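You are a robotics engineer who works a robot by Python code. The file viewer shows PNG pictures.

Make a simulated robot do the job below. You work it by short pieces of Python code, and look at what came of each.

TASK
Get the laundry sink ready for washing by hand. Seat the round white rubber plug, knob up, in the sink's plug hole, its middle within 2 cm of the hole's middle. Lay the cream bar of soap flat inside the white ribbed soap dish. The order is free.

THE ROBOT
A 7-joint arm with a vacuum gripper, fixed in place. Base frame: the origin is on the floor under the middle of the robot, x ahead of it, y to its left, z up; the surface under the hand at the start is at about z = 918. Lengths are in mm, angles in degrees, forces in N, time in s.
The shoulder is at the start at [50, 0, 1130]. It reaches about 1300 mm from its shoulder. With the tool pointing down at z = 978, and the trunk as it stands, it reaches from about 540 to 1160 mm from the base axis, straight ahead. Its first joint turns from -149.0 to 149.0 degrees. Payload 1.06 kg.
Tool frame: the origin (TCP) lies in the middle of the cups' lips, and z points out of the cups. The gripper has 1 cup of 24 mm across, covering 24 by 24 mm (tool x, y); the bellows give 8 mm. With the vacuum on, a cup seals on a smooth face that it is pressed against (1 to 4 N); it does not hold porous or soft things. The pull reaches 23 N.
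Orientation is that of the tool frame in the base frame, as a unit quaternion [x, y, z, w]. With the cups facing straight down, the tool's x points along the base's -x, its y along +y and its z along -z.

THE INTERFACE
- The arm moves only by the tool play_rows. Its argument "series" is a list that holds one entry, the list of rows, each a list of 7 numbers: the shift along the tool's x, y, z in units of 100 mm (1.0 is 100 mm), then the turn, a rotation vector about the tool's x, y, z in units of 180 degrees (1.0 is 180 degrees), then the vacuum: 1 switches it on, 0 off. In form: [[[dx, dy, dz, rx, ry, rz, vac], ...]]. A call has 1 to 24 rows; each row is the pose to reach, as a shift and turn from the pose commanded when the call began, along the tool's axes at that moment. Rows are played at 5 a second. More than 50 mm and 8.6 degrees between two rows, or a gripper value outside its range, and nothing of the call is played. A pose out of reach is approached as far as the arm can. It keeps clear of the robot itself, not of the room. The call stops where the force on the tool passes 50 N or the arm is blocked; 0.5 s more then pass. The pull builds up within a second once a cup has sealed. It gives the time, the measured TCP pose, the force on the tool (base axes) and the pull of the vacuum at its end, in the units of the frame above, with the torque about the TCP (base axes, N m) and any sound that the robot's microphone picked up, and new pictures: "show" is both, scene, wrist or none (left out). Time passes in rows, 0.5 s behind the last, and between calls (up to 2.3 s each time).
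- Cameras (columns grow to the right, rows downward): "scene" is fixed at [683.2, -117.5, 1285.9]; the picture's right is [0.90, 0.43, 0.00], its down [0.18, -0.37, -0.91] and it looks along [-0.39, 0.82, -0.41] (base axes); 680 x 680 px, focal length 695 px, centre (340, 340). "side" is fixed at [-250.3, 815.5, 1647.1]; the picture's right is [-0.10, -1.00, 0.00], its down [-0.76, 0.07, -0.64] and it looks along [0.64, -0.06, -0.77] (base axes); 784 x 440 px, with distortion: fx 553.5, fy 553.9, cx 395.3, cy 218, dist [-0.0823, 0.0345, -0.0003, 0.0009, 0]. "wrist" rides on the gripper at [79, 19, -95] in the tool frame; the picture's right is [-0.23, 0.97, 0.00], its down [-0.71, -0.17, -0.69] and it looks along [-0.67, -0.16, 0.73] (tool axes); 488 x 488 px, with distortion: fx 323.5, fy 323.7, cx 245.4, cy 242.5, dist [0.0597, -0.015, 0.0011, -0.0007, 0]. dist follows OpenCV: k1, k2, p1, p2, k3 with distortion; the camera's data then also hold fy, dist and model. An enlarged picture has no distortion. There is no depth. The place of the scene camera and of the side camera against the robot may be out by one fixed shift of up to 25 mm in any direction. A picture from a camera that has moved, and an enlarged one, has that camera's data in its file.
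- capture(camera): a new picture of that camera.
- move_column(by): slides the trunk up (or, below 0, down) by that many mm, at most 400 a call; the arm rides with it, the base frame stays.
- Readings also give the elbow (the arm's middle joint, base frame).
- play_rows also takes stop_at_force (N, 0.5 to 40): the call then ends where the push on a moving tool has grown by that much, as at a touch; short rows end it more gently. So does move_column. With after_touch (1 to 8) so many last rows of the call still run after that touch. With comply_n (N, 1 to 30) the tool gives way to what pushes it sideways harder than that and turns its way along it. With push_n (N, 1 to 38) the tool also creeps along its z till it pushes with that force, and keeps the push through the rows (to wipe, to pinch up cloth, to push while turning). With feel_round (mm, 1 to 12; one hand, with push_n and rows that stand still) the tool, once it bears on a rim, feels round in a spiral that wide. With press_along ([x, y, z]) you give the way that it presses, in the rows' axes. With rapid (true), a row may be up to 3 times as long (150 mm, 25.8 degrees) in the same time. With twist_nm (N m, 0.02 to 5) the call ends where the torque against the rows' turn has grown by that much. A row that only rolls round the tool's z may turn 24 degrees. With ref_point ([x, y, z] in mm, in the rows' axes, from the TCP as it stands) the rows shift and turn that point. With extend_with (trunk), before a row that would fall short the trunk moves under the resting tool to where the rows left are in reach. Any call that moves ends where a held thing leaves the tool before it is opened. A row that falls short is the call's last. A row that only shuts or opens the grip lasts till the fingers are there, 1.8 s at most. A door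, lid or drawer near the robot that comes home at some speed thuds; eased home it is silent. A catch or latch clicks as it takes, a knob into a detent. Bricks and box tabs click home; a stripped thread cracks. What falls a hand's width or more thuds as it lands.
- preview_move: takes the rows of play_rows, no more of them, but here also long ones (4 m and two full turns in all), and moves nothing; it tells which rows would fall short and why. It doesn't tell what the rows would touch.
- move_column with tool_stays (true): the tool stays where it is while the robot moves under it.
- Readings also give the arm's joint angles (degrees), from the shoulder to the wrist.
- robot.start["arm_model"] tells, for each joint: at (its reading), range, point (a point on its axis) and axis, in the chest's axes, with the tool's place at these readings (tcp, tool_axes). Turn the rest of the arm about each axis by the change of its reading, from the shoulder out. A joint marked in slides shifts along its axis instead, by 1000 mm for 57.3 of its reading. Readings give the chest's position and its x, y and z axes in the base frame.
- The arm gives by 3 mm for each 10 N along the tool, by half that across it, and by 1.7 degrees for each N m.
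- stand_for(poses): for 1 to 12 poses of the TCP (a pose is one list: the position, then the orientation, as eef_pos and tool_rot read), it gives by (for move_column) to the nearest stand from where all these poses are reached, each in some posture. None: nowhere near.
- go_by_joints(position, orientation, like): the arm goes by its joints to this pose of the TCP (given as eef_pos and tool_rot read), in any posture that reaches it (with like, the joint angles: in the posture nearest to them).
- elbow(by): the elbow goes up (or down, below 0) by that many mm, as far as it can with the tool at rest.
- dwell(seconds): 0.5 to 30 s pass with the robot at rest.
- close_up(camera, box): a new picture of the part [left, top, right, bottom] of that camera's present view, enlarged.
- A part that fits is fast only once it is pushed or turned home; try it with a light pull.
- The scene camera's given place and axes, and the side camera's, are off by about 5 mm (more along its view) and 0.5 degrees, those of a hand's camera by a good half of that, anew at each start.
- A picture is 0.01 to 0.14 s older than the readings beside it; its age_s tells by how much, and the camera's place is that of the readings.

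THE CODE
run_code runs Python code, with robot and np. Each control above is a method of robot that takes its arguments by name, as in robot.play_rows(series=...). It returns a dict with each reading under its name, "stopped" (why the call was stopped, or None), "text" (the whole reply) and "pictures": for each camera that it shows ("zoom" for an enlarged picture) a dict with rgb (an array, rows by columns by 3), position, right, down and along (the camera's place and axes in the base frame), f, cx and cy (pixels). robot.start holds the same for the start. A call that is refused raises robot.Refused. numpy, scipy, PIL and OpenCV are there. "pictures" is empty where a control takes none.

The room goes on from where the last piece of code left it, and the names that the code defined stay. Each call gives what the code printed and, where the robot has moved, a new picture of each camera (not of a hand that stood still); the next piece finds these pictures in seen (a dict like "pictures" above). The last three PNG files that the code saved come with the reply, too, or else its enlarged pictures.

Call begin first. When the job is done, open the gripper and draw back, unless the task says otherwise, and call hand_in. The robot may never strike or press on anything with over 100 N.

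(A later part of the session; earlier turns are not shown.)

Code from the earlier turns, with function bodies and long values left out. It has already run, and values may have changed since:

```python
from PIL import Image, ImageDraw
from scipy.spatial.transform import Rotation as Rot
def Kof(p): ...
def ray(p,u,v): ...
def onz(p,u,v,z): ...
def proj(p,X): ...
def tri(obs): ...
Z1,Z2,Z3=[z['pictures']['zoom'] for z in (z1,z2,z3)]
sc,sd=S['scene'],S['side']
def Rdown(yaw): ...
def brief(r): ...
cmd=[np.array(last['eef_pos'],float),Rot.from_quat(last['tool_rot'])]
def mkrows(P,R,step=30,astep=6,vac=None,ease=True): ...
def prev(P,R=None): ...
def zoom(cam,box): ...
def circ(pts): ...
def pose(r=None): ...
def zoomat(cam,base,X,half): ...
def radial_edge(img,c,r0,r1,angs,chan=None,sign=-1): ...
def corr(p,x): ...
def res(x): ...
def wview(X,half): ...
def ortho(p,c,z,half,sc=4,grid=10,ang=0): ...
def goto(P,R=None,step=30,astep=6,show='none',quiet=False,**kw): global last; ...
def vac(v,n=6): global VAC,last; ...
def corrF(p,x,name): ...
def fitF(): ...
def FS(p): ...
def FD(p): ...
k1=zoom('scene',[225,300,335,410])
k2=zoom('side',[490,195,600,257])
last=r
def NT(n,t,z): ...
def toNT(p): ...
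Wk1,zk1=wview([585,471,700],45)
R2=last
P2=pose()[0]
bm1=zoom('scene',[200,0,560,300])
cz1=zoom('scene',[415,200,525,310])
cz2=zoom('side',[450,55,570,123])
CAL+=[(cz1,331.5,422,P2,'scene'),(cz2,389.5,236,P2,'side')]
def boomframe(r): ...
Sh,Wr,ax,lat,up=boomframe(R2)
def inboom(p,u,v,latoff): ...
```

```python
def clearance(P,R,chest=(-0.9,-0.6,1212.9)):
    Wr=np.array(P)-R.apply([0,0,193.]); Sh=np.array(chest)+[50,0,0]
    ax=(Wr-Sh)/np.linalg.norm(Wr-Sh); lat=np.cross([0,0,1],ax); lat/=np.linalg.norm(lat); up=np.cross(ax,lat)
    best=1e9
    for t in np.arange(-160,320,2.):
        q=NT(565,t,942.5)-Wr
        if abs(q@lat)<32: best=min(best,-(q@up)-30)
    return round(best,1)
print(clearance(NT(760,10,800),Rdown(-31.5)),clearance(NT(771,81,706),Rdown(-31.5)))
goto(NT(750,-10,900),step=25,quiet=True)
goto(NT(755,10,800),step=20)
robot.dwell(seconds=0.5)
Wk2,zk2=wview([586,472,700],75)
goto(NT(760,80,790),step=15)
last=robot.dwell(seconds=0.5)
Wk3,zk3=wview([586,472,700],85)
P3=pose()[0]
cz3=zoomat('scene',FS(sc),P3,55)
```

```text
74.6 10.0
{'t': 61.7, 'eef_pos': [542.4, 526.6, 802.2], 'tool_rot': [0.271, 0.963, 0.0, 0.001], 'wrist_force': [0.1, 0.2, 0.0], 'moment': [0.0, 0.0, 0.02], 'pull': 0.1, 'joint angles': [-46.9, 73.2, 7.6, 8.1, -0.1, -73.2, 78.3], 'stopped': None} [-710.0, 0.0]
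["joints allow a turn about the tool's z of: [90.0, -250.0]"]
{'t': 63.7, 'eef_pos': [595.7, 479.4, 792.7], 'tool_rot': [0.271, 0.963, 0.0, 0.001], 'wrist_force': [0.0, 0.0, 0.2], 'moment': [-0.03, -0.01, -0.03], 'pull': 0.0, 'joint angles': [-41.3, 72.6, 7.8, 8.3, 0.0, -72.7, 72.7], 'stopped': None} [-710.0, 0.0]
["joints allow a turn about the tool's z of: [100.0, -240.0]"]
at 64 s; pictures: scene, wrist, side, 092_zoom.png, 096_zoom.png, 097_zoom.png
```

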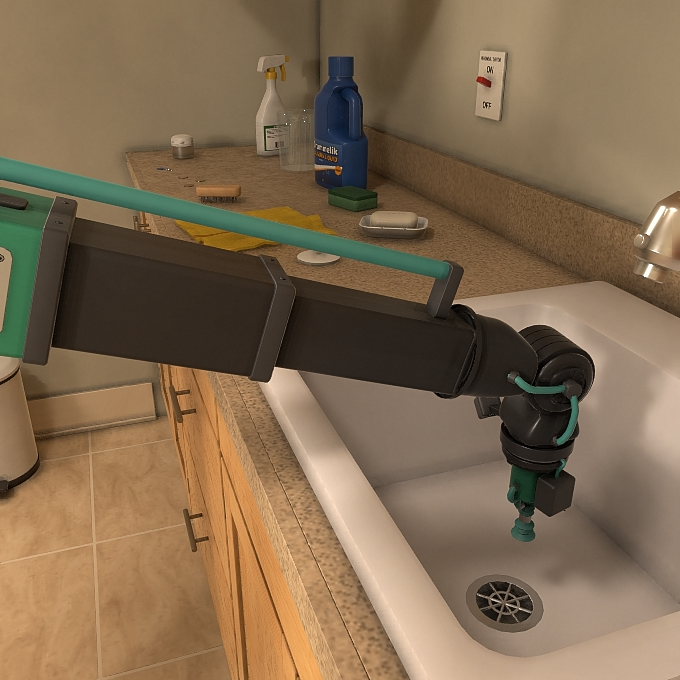

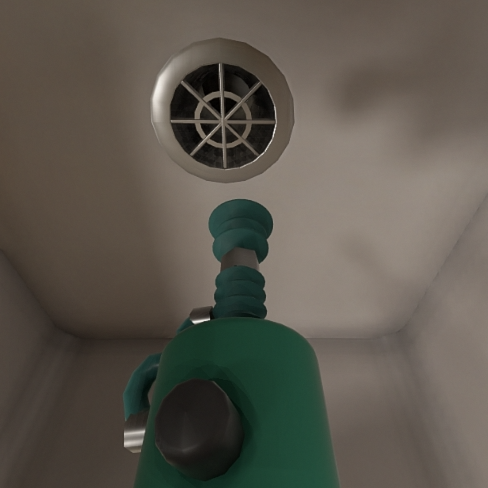

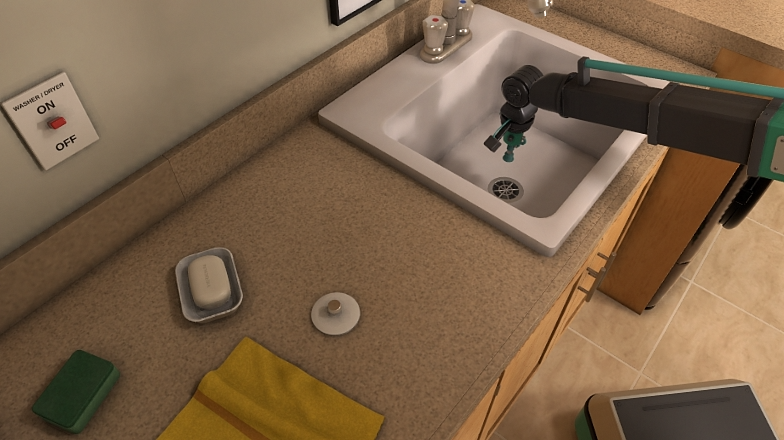

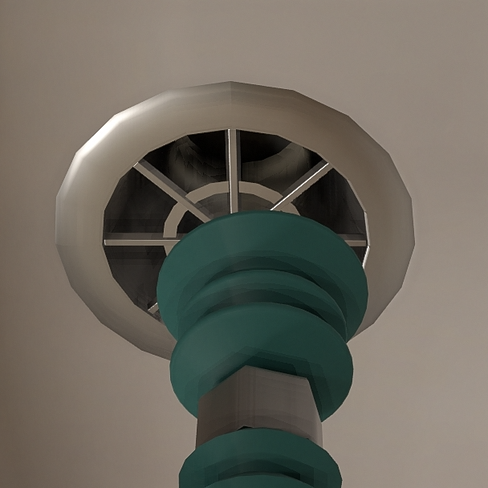

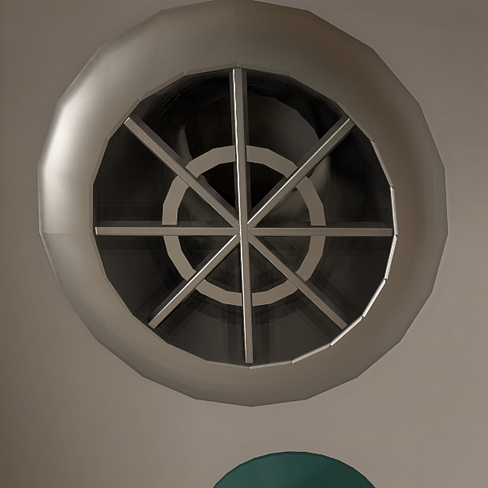

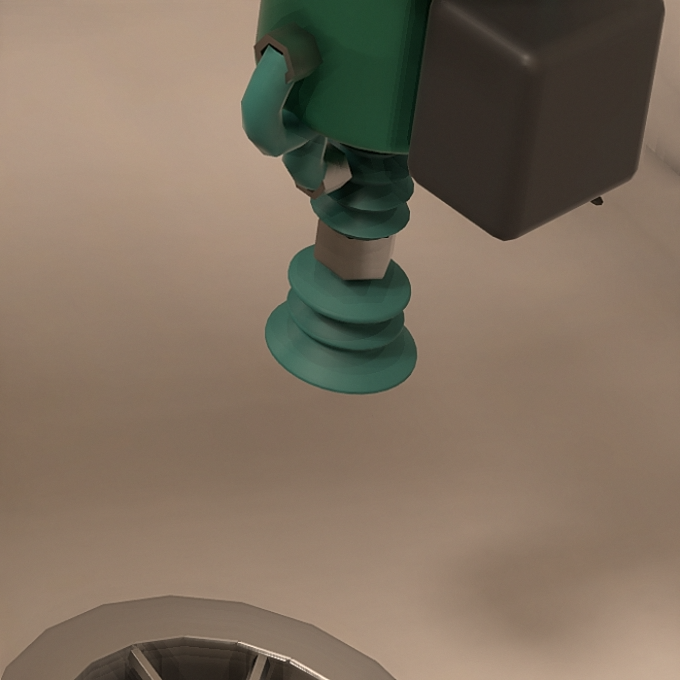

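```python
CAL+=[(cz3,341,343,P3,'scene')]
FX=fitF()
print('wrist only',tri([(zk1,241.5,246.5),(zk2,235,243),(zk3,243.5,231.5)]))
DR,e=tri([(FS(Z3),335,325),(zk2,235,243),(zk3,243.5,231.5)]); print('with scene',DR,e,toNT(DR))
print('outer r',circ([onz(zk3,u,v,DR[2]) for u,v in [(39,232),(448,231),(251,406),(97,51),(377,52)]]),'inner',circ([onz(zk3,u,v,DR[2]) for u,v in [(93,232),(396,231),(250,366),(237,65)]]))
print('corner top',tri([(FS(k1),104,192),(FD(k2),437,373)]))
print('rim inner scene',[toNT(onz(FS(k1),u,v,942)) for u,v in [(372,320),(600,679)]])
goto(NT(750,-10,810),step=20,quiet=True)
goto(NT(735,-30,1050),step=30,quiet=True)
goto([250,720,1030],Rdown(20),astep=7,quiet=True)
goto([90,800,960],Rdown(50),astep=7)
last=robot.dwell(seconds=0.5)
```

```text
[-11.17  -0.54  -6.45  -1.02  -1.29   1.46  -0.61  -0.29   0.07  -0.4
   1.22  -2.29  -0.43   0.08   0.07] 7.5029388569538735
wrist only (array([584.71, 474.8 , 701.17]), [0.4814995332425336, 0.8582692392876176, 1.2633355592278874])
with scene [585.91 473.74 698.19] [0.3416457352855961, 1.2696281122226842, 1.2108534643926168] [749.29  79.31 698.19]
outer r (array([585.96, 475.04]), np.float64(42.090417788164174)) inner (array([586.09, 475.1 ]), np.float64(31.249437946860507))
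corner top (array([237.47, 513.75, 941.52]), [0.8561970182180529, 0.8561970182180073])
rim inner scene [array([ 563.95, -121.92,  942.  ]), array([563.66,  12.6 , 942.  ])]
{'t': 73.3, 'eef_pos': [92.5, 800.6, 960.8], 'tool_rot': [-0.422, 0.906, -0.003, -0.001], 'wrist_force': [0.4, 0.1, -0.3], 'moment': [-0.02, -0.03, -0.03], 'pull': 0.0, 'joint angles': [-87.0, 85.8, 9.1, 9.5, -0.1, -86.0, 37.1], 'stopped': None} [-710.0, 0.0]
["joints allow a turn about the tool's z of: [130.0, -210.0]"]
at 74 s; pictures: scene, wrist, side
```

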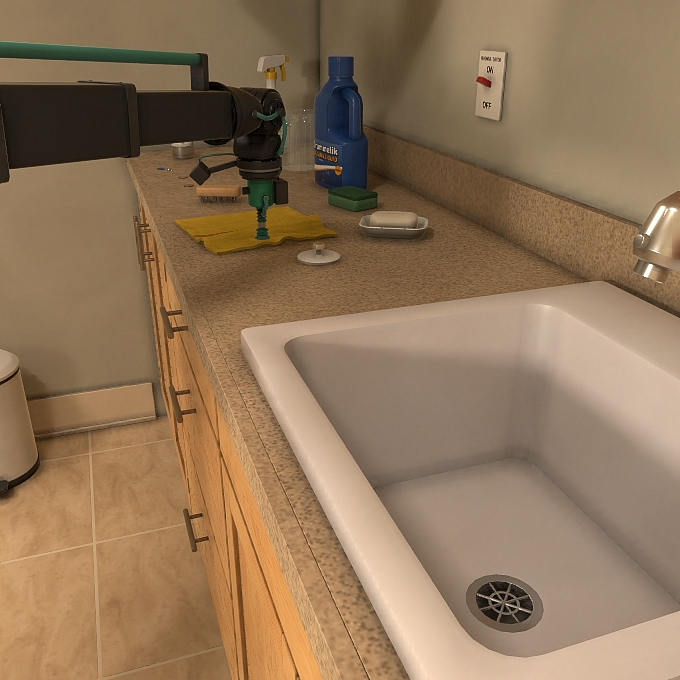

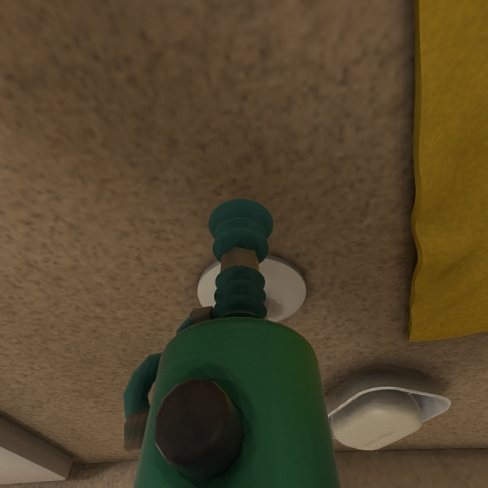

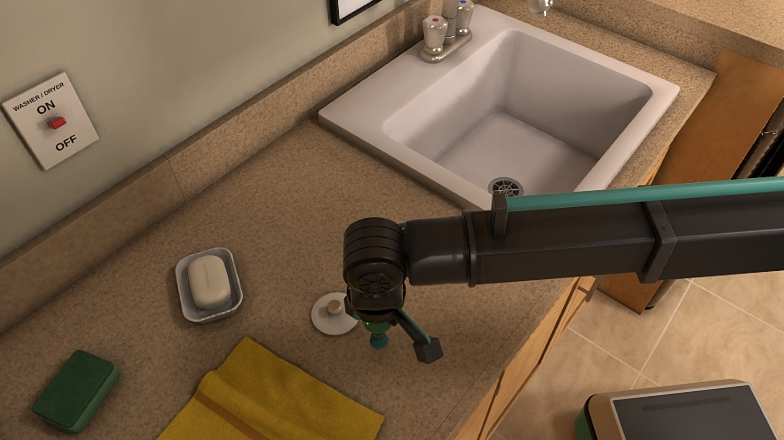

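```python
goto([20,730,945],Rdown(15),astep=7,step=20)
last=robot.dwell(seconds=0.5)
Wp,zp=wview([161,860,928],42)
sp=zoom('scene',[264,200,374,310])
im=Image.fromarray(sp['rgb']).crop((180,240,500,440)).resize((1280,800),Image.LANCZOS); im.save('pl_scene.png')
Image.fromarray(zp['rgb']).resize((976,976),Image.LANCZOS).save('pl_wrist.png')
```

```text
{'t': 75.5, 'eef_pos': [21.3, 731.4, 944.6], 'tool_rot': [-0.13, 0.991, 0.0, 0.001], 'wrist_force': [-0.1, 0.6, 0.2], 'moment': [-0.01, 0.0, 0.02], 'pull': 0.0, 'joint angles': [-92.3, 84.2, 7.1, 7.5, -0.1, -84.1, 77.4], 'stopped': None} [-710.0, 0.0]
["joints allow a turn about the tool's z of: [90.0, -250.0]"]
at 76 s; pictures: scene, wrist, side, pl_scene.png, pl_wrist.png
```

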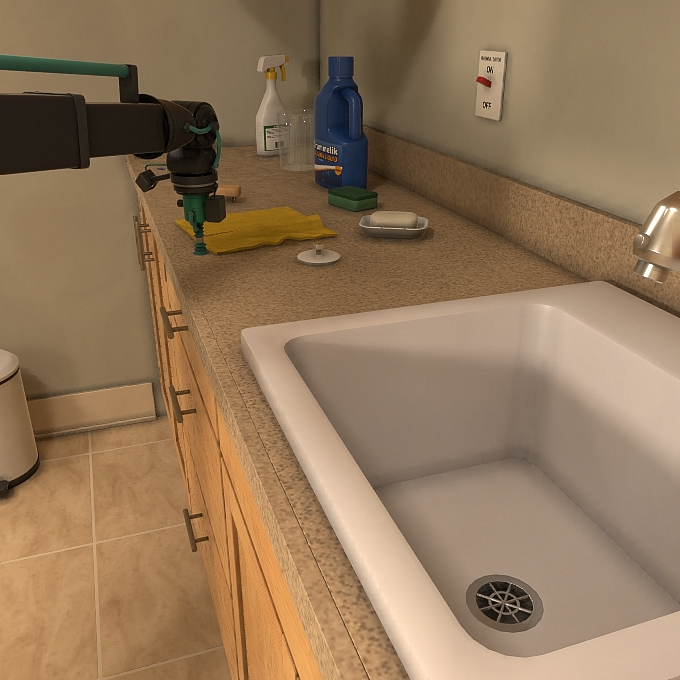

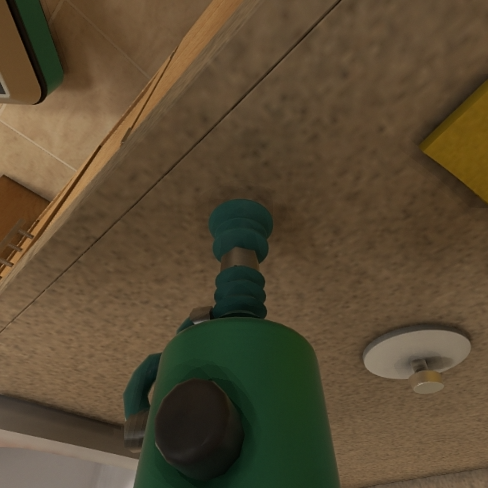

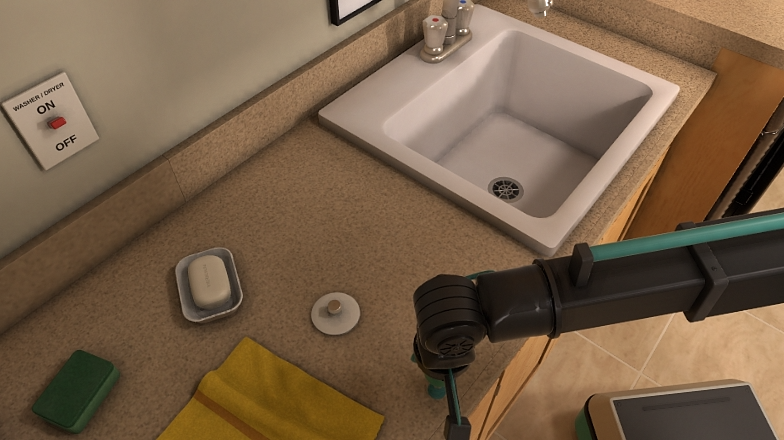

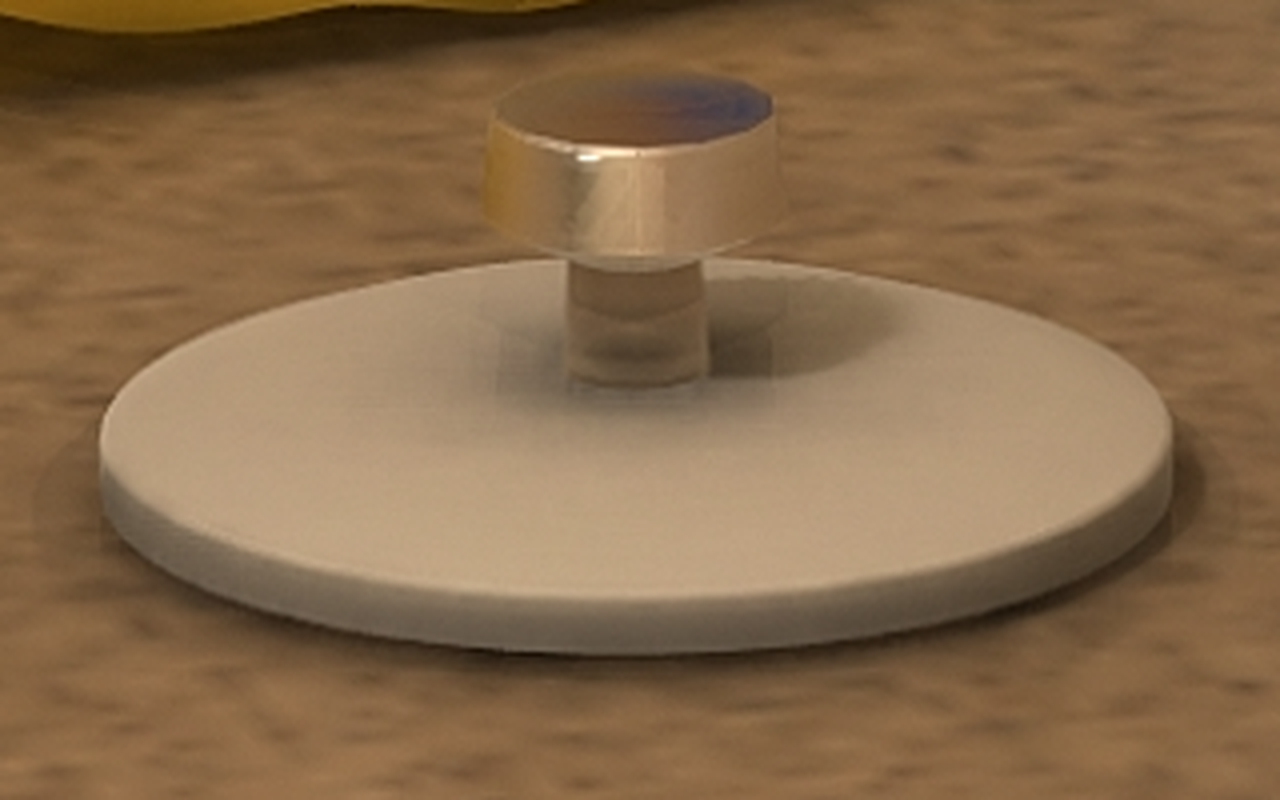

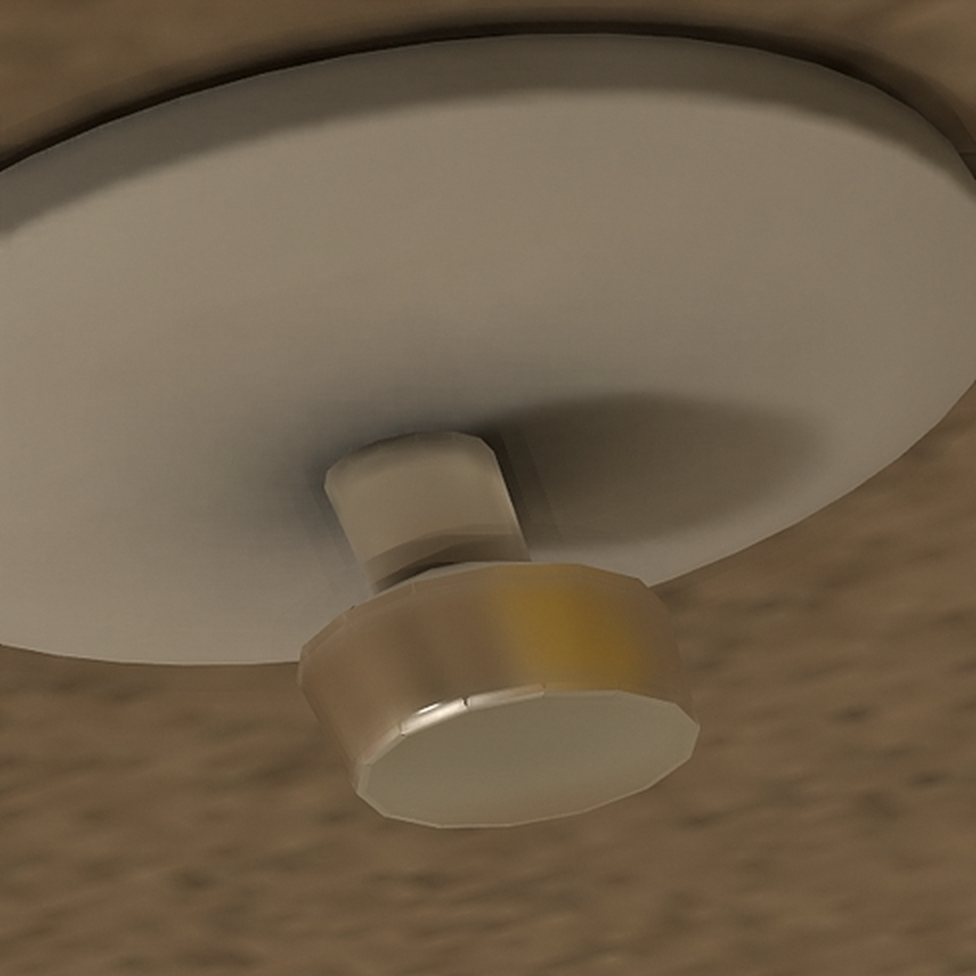

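```python
nv=np.array([1,1,0])*np.sqrt(.5); tv=np.array([1,-1,0])*np.sqrt(.5)
def Rtilt(deg,yaw=-31.5): return Rot.from_rotvec(np.cross([0,0,1],nv)*deg,degrees=True)*Rdown(yaw)
RG=Rtilt(8); NRM=-RG.apply([0,0,1])
PC=np.array([161.2,860.0,924.7]); G=PC+22*nv
goto([60,770,1000],Rdown(0),step=20,quiet=True)
goto(G+NRM*75,RG,step=20,quiet=True)
goto(G+NRM*32,RG,step=10)
last=robot.dwell(seconds=0.8)
print('target',G+NRM*32,'meas',pose()[0], (pose()[1]*RG.inv()).as_rotvec(degrees=True))
Wg,zg=wview(PC+[0,0,10],100)
sp=zoom('scene',[270,180,380,290])
```

```text
{'t': 81.5, 'eef_pos': [181.2, 877.9, 955.8], 'tool_rot': [0.27, 0.96, -0.062, -0.034], 'wrist_force': [0.0, 0.0, -0.3], 'moment': [-0.01, 0.0, -0.01], 'pull': 0.0, 'joint angles': [-80.5, 85.9, 12.2, 12.6, 4.6, -92.4, 111.8], 'stopped': None} [-710.0, 0.0]
["joints allow a turn about the tool's z of: [60.0, -280.0]"]
target [179.91 878.71 956.39] meas [181.3 878.1 955.9] [-0.13  0.03  0.09]
at 82 s; pictures: scene, wrist, side, 116_zoom.png, 117_zoom.png
```

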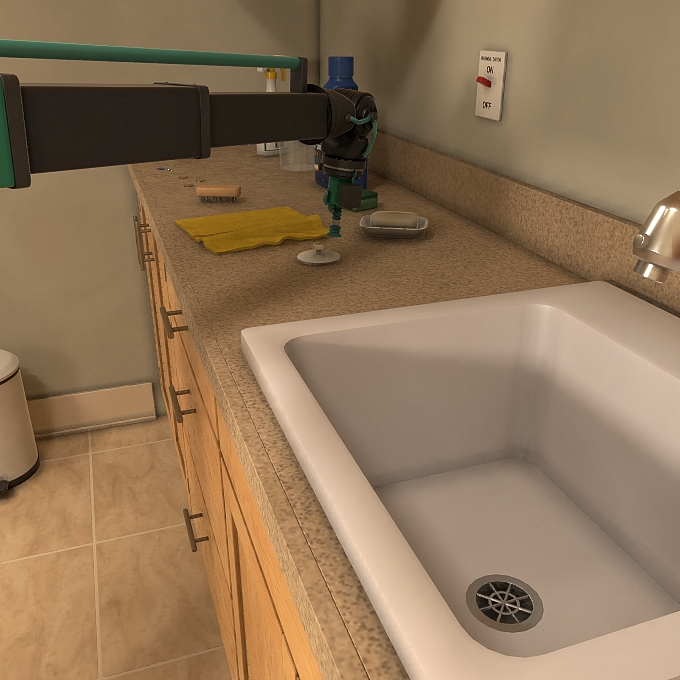

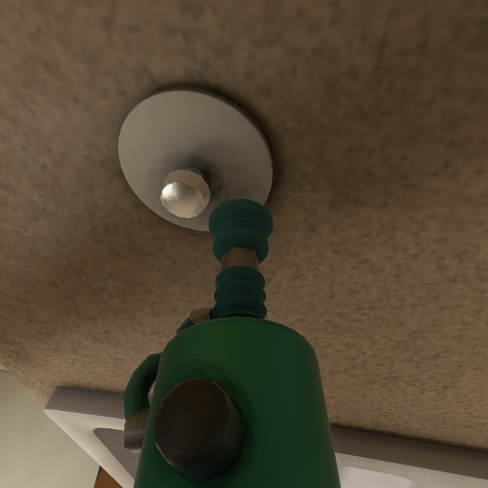

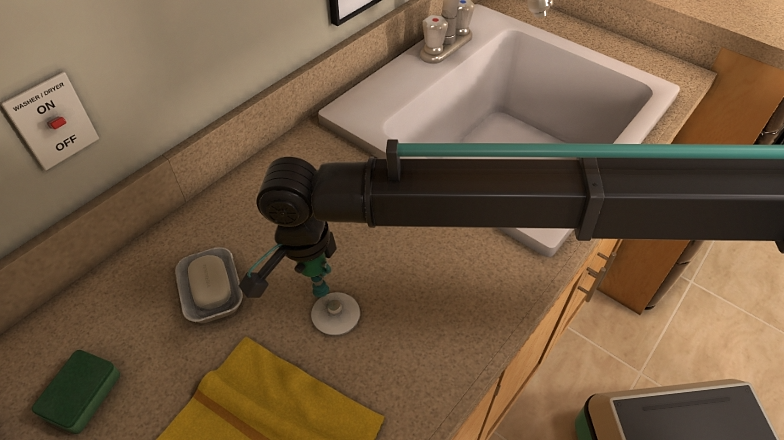

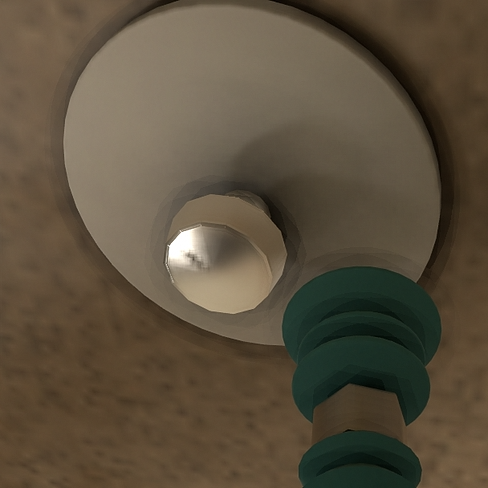

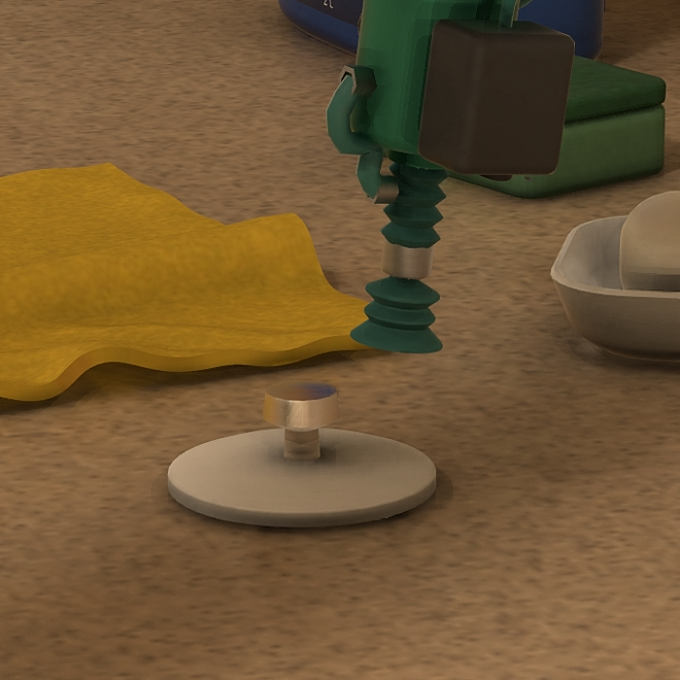

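```python
Pg,Rg=pose()
print('cup proj wrist',proj(zg,Pg),' scene',proj(FS(sp),Pg))
Kc,e=tri([(zg,219,268),(FS(sp),302,391)]); print('knob',Kc,e)
for zk in (942,944.7,947): print(zk,'knob wrist',onz(zg,219,268,zk), toNT(onz(zg,219,268,zk))-toNT(PC))
ed=radial_edge(zg['rgb'],(250,170),150,215,np.arange(75,215,6))
for zd in (920,922.2,924): print(zd,circ([onz(zg,u,v,zd) for u,v in ed]))
ax=Rg.apply([0,0,1]); L=Pg+ax*(924.7-Pg[2])/ax[2]; print('landing',L,toNT(L)-toNT(PC))
```

```text
cup proj wrist [[365.02 340.25]]  scene [[397.2  342.61]]
knob [160.6  861.72 944.35] [0.35898399399730446, 0.35898399399731995]
942 knob wrist [160.88 859.68 942.  ] [-0.46  0.   17.3 ]
944.7 knob wrist [160.2  861.81 944.7 ] [ 0.57 -1.99 20.  ]
947 knob wrist [159.62 863.63 947.  ] [ 1.44 -3.68 22.3 ]
920 (array([160.27, 859.28]), np.float64(35.86939751901503))
922.2 (array([159.81, 860.73]), np.float64(35.26651823552574))
924 (array([159.44, 861.92]), np.float64(34.773253367206095))
landing [178.19 874.93 924.7 ] [22.56  1.46  0.  ]
at 82 s; pictures: none, as the robot has not moved
```

```python
G2=G-2*tv-0.2*nv
goto(G2+NRM*24,RG,step=4,quiet=True)
goto(G2+NRM*8,RG,step=2,stop_at_force=3)
sp1=zoom('scene',[270,180,380,290])
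if not last['stopped']:
    goto(G2-NRM*7,RG,step=1,stop_at_force=2.5)
r=robot.dwell(seconds=0.8); brief(r)
Wg,zg=wview(PC+[0,0,5],110)
sp=zoom('scene',[270,180,380,290])
```

```text
{'t': 86.0, 'eef_pos': [178.0, 876.6, 933.2], 'tool_rot': [0.27, 0.96, -0.062, -0.034], 'wrist_force': [0.0, 0.4, 0.4], 'moment': [0.04, 0.01, 0.03], 'pull': 0.1, 'joint angles': [-80.7, 84.4, 12.2, 12.6, 4.6, -90.9, 112.0], 'stopped': None} [-710.0, 0.0]
["joints allow a turn about the tool's z of: [60.0, -280.0]"]
{'t': 89.3, 'eef_pos': [176.1, 875.8, 923.5], 'tool_rot': [0.27, 0.96, -0.062, -0.034], 'wrist_force': [-0.7, 0.6, 1.8], 'moment': [-0.01, -0.01, 0.05], 'pull': 0.1, 'joint angles': [-80.8, 83.8, 12.2, 12.6, 4.6, -90.3, 112.0], 'stopped': "stopped in row 14: the force on the tool changed by as much as was asked; the commanded pose now lies on the row's line, as far along as the tool got"} [-708.0, 2.0]
["joints allow a turn about the tool's z of: [60.0, -280.0]", "stopped in row 14: the force on the tool changed by as much as was asked; the commanded pose now lies on the row's line, as far along as the tool got"]
{'t': 90.1, 'eef_pos': [176.1, 875.8, 923.5], 'tool_rot': [0.27, 0.96, -0.062, -0.034], 'wrist_force': [0.4, -0.5, 2.3], 'moment': [0.03, 0.02, -0.04], 'pull': 0.1, 'joint angles': [-80.8, 83.8, 12.2, 12.6, 4.6, -90.3, 112.0], 'stopped': None} [-708.0, 2.0]
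['mean force: [-0.15, 0.2, 2.11]']
at 90 s; pictures: scene, wrist, side, 121_zoom.png, 125_zoom.png, 126_zoom.png
```

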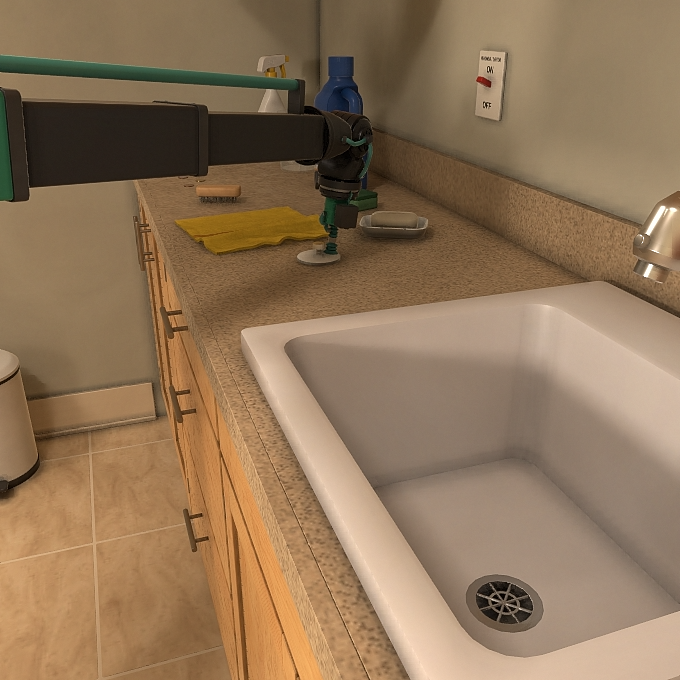

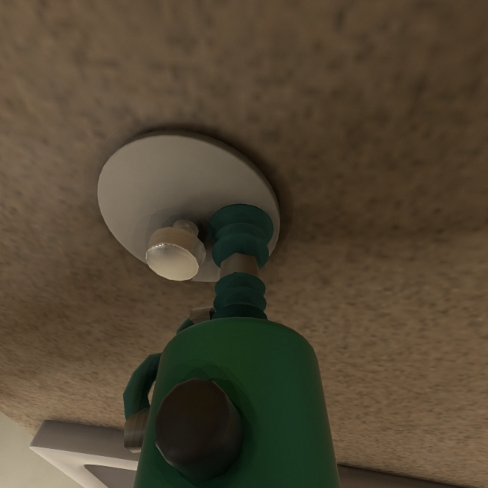

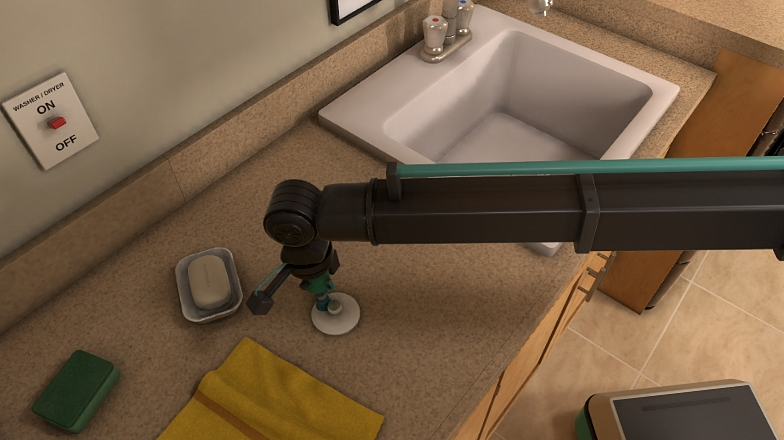

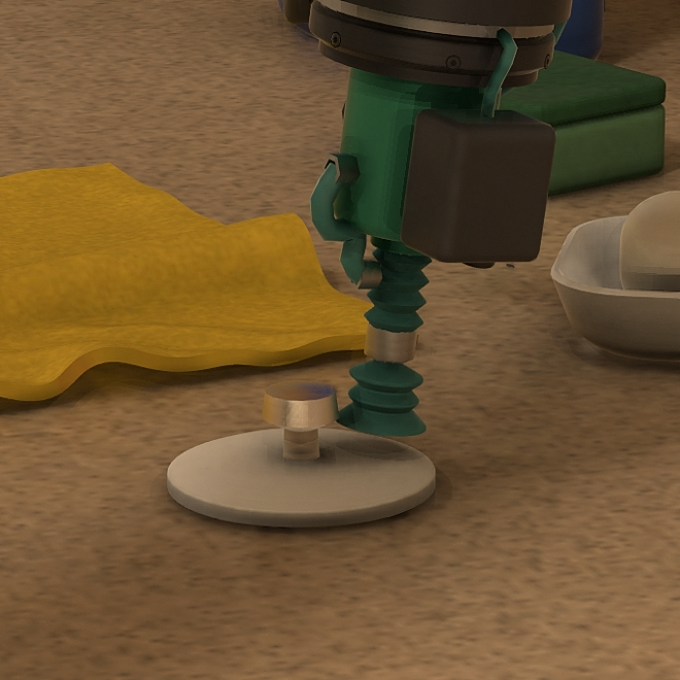

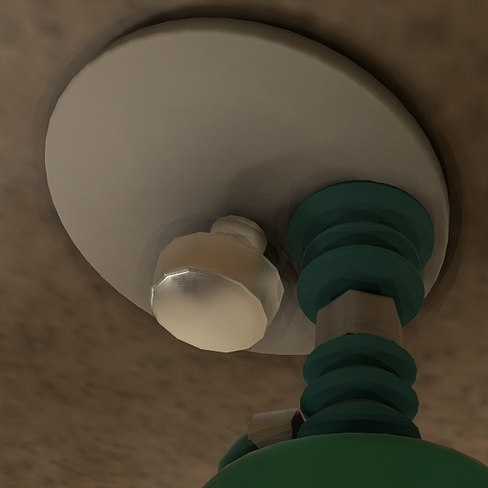

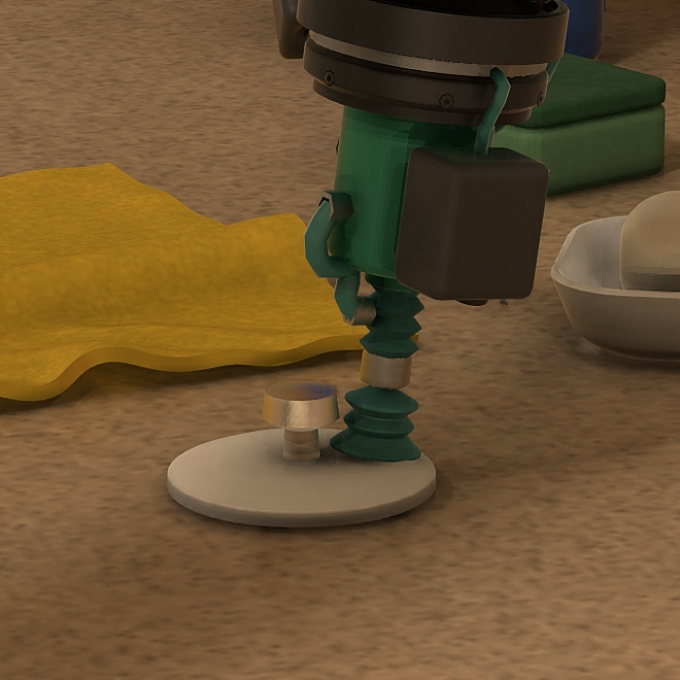

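```python
r=vac(1,7)
if r['pull']>8:
    goto(cmd[0]+[0,0,12],step=3)
    if last['pull']>8: goto(cmd[0]+[0,0,18],step=6)
    r=robot.dwell(seconds=1.5); brief(r)
Wg,zg=wview(pose()[0]-22*nv,110)
sp=zoom('scene',[270,170,380,280])
```

```text
{'t': 92.1, 'eef_pos': [176.2, 876.0, 923.6], 'tool_rot': [0.27, 0.96, -0.061, -0.034], 'wrist_force': [-0.1, -0.1, 2.1], 'moment': [0.02, -0.02, -0.03], 'pull': 22.8, 'joint angles': [-80.8, 83.8, 12.2, 12.6, 4.6, -90.3, 112.0], 'stopped': None} [-708.0, 2.0]
['mean force: [0.11, 0.21, 2.22]', "joints allow a turn about the tool's z of: [60.0, -280.0]"]
{'t': 93.4, 'eef_pos': [175.5, 875.7, 935.4], 'tool_rot': [0.27, 0.96, -0.061, -0.034], 'wrist_force': [-0.2, 0.1, -0.2], 'moment': [0.05, 0.02, 0.0], 'pull': 22.7, 'joint angles': [-80.8, 84.6, 12.2, 12.6, 4.6, -91.0, 112.0], 'stopped': None} [-708.0, 2.0]
["joints allow a turn about the tool's z of: [60.0, -280.0]"]
{'t': 94.5, 'eef_pos': [176.3, 877.3, 951.5], 'tool_rot': [0.27, 0.96, -0.062, -0.034], 'wrist_force': [0.0, -0.2, -0.5], 'moment': [0.02, 0.02, -0.03], 'pull': 22.7, 'joint angles': [-80.8, 85.6, 12.1, 12.5, 4.6, -92.2, 112.1], 'stopped': None} [-708.0, 2.0]
["joints allow a turn about the tool's z of: [60.0, -280.0]"]
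{'t': 96.0, 'eef_pos': [176.3, 877.4, 951.3], 'tool_rot': [0.27, 0.96, -0.062, -0.034], 'wrist_force': [0.3, 0.6, -0.4], 'moment': [0.0, -0.02, 0.01], 'pull': 23.6, 'joint angles': [-80.8, 85.6, 12.1, 12.5, 4.6, -92.1, 112.1], 'stopped': None} [-708.0, 2.0]
['mean force: [-0.01, -0.22, -0.45]']
at 96 s; pictures: scene, wrist, side, 133_zoom.png, 134_zoom.png
```

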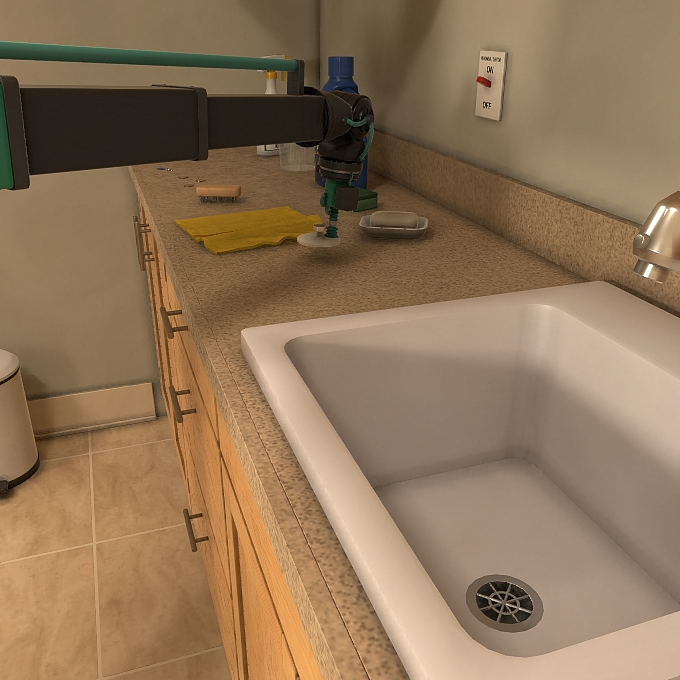

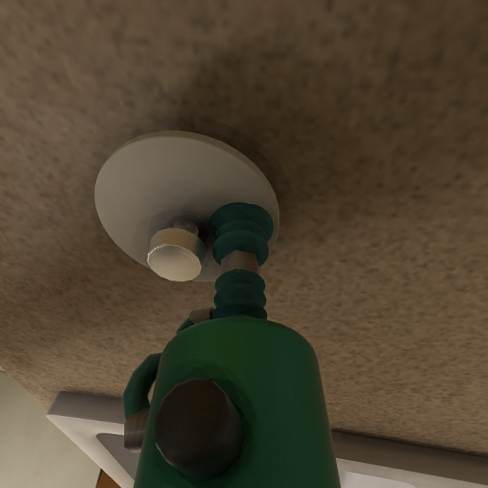

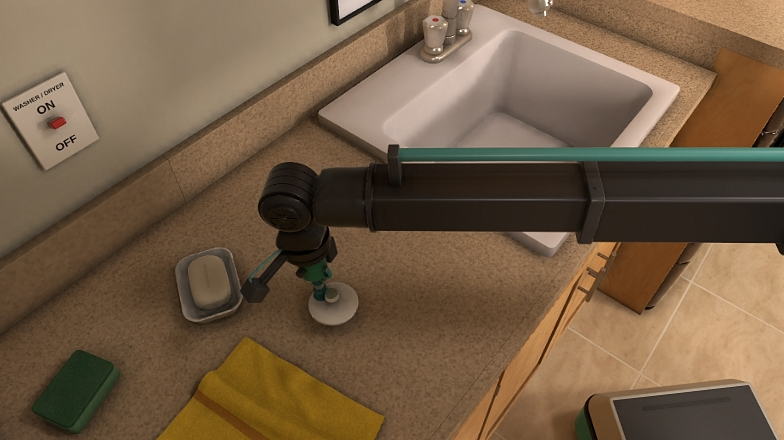

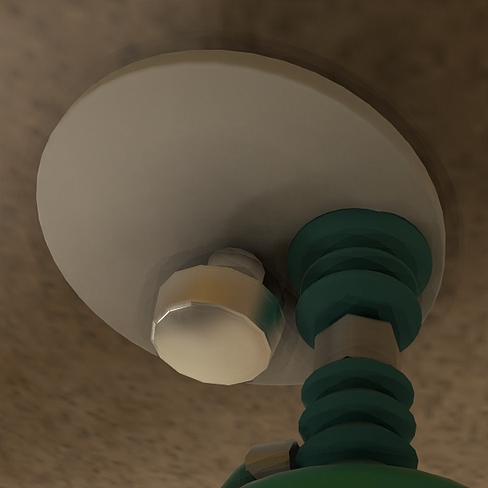

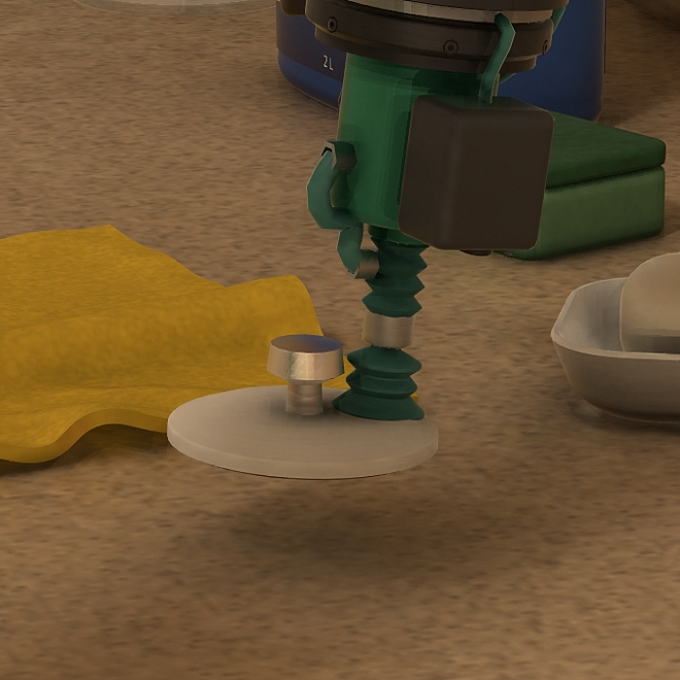

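```python
RP=Rtilt(6)
TG=np.array([585.5,474.3,706])+21.9*nv+0.3*tv
print('clearance at goal',clearance(TG,RP,chest=last['chest position']),clearance(TG-[0,0,8],RP,chest=last['chest position']))
def ok(): return last['pull']>15 and not last['stopped']
goto([176,876,1020],RP,step=15,quiet=True)
if ok(): goto(NT(750,-25,1020),step=22)
if ok(): goto(NT(765,-10,800),step=18)
if ok(): goto(np.r_[TG[:2],780],step=14)
last=robot.dwell(seconds=0.6); print(last['chest position'],last['trunk travel left (down, up)'])
```

```text
clearance at goal 15.1 9.8
{'t': 102.6, 'eef_pos': [517.1, 546.0, 1020.4], 'tool_rot': [0.271, 0.961, -0.046, -0.024], 'wrist_force': [0.8, -0.3, -0.7], 'moment': [0.04, 0.01, 0.01], 'pull': 22.4, 'joint angles': [-49.5, 89.9, 7.2, 7.6, 0.3, -96.0, 80.9], 'stopped': None} [-708.0, 2.0]
["joints allow a turn about the tool's z of: [90.0, -250.0]"]
{'t': 105.7, 'eef_pos': [535.1, 549.9, 798.9], 'tool_rot': [0.271, 0.961, -0.046, -0.024], 'wrist_force': [-0.3, 0.2, -1.0], 'moment': [-0.01, -0.01, -0.01], 'pull': 22.8, 'joint angles': [-48.5, 73.6, 8.6, 8.9, 0.2, -79.7, 79.8], 'stopped': None} [-708.0, 2.0]
["joints allow a turn about the tool's z of: [90.0, -250.0]"]
{'t': 107.7, 'eef_pos': [603.9, 487.8, 780.1], 'tool_rot': [0.271, 0.961, -0.046, -0.024], 'wrist_force': [-0.2, 0.6, -0.2], 'moment': [0.01, -0.07, 0.0], 'pull': 22.9, 'joint angles': [-41.5, 72.4, 8.9, 9.2, -0.5, -78.4, 73.1], 'stopped': None} [-708.0, 2.0]
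["joints allow a turn about the tool's z of: [100.0, -240.0]"]
[0.5, -0.3, 1212.3] [-708.0, 2.0]
at 108 s; pictures: scene, wrist, side
```

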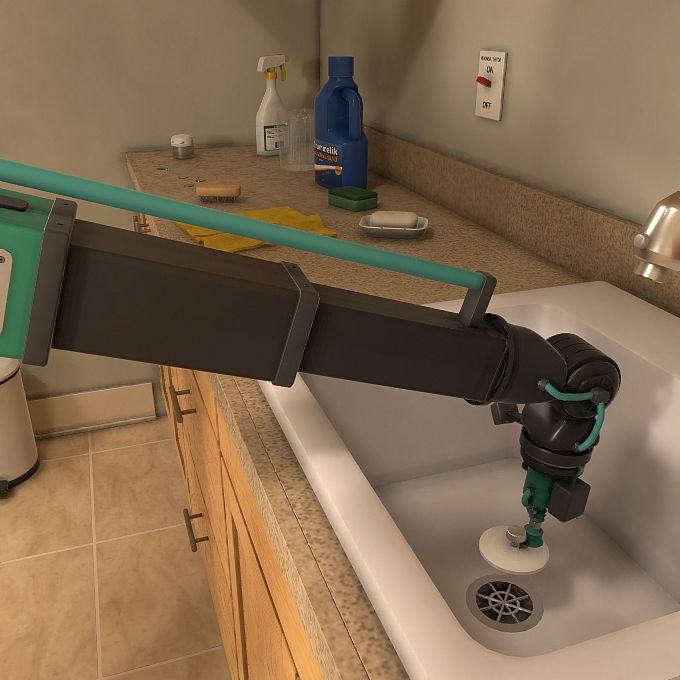

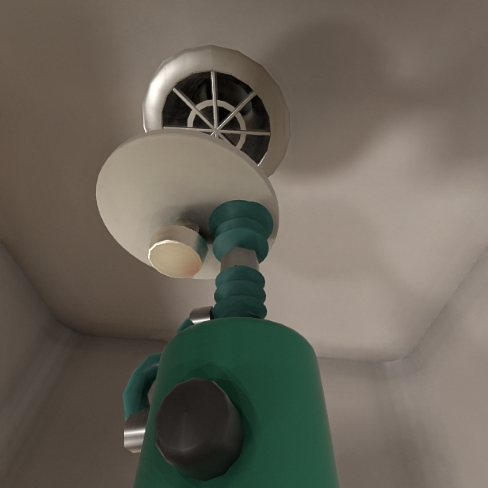

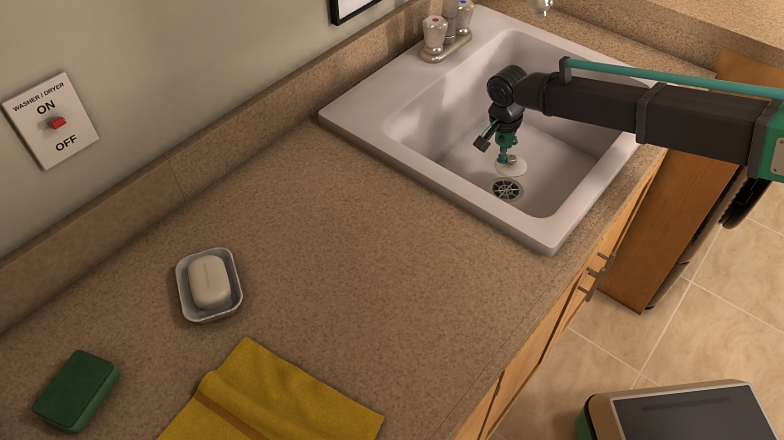

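```python
goto(np.r_[TG[:2],727],step=5,stop_at_force=4)
last=robot.dwell(seconds=0.6)
Pm,Rm=pose(); print(Pm,TG,'clear',clearance(Pm,Rm,last['chest position']))
Wg,zg=wview(Pm-22*nv,120)
sp=zoom('scene',[450,530,570,650]); sq=zoom('side',[450,150,560,212])
```

```text
{'t': 111.2, 'eef_pos': [602.0, 488.8, 727.2], 'tool_rot': [0.271, 0.961, -0.046, -0.024], 'wrist_force': [-0.4, -0.9, -0.5], 'moment': [0.0, -0.01, -0.03], 'pull': 23.1, 'joint angles': [-41.6, 68.8, 9.4, 9.7, -0.5, -74.9, 73.2], 'stopped': None} [-708.0, 2.0]
["joints allow a turn about the tool's z of: [100.0, -240.0]"]
[601.9 488.8 727.2] [601.2  489.57 706.  ] clear 29.4
at 112 s; pictures: scene, wrist, side, 145_zoom.png, 146_zoom.png, 147_zoom.png
```

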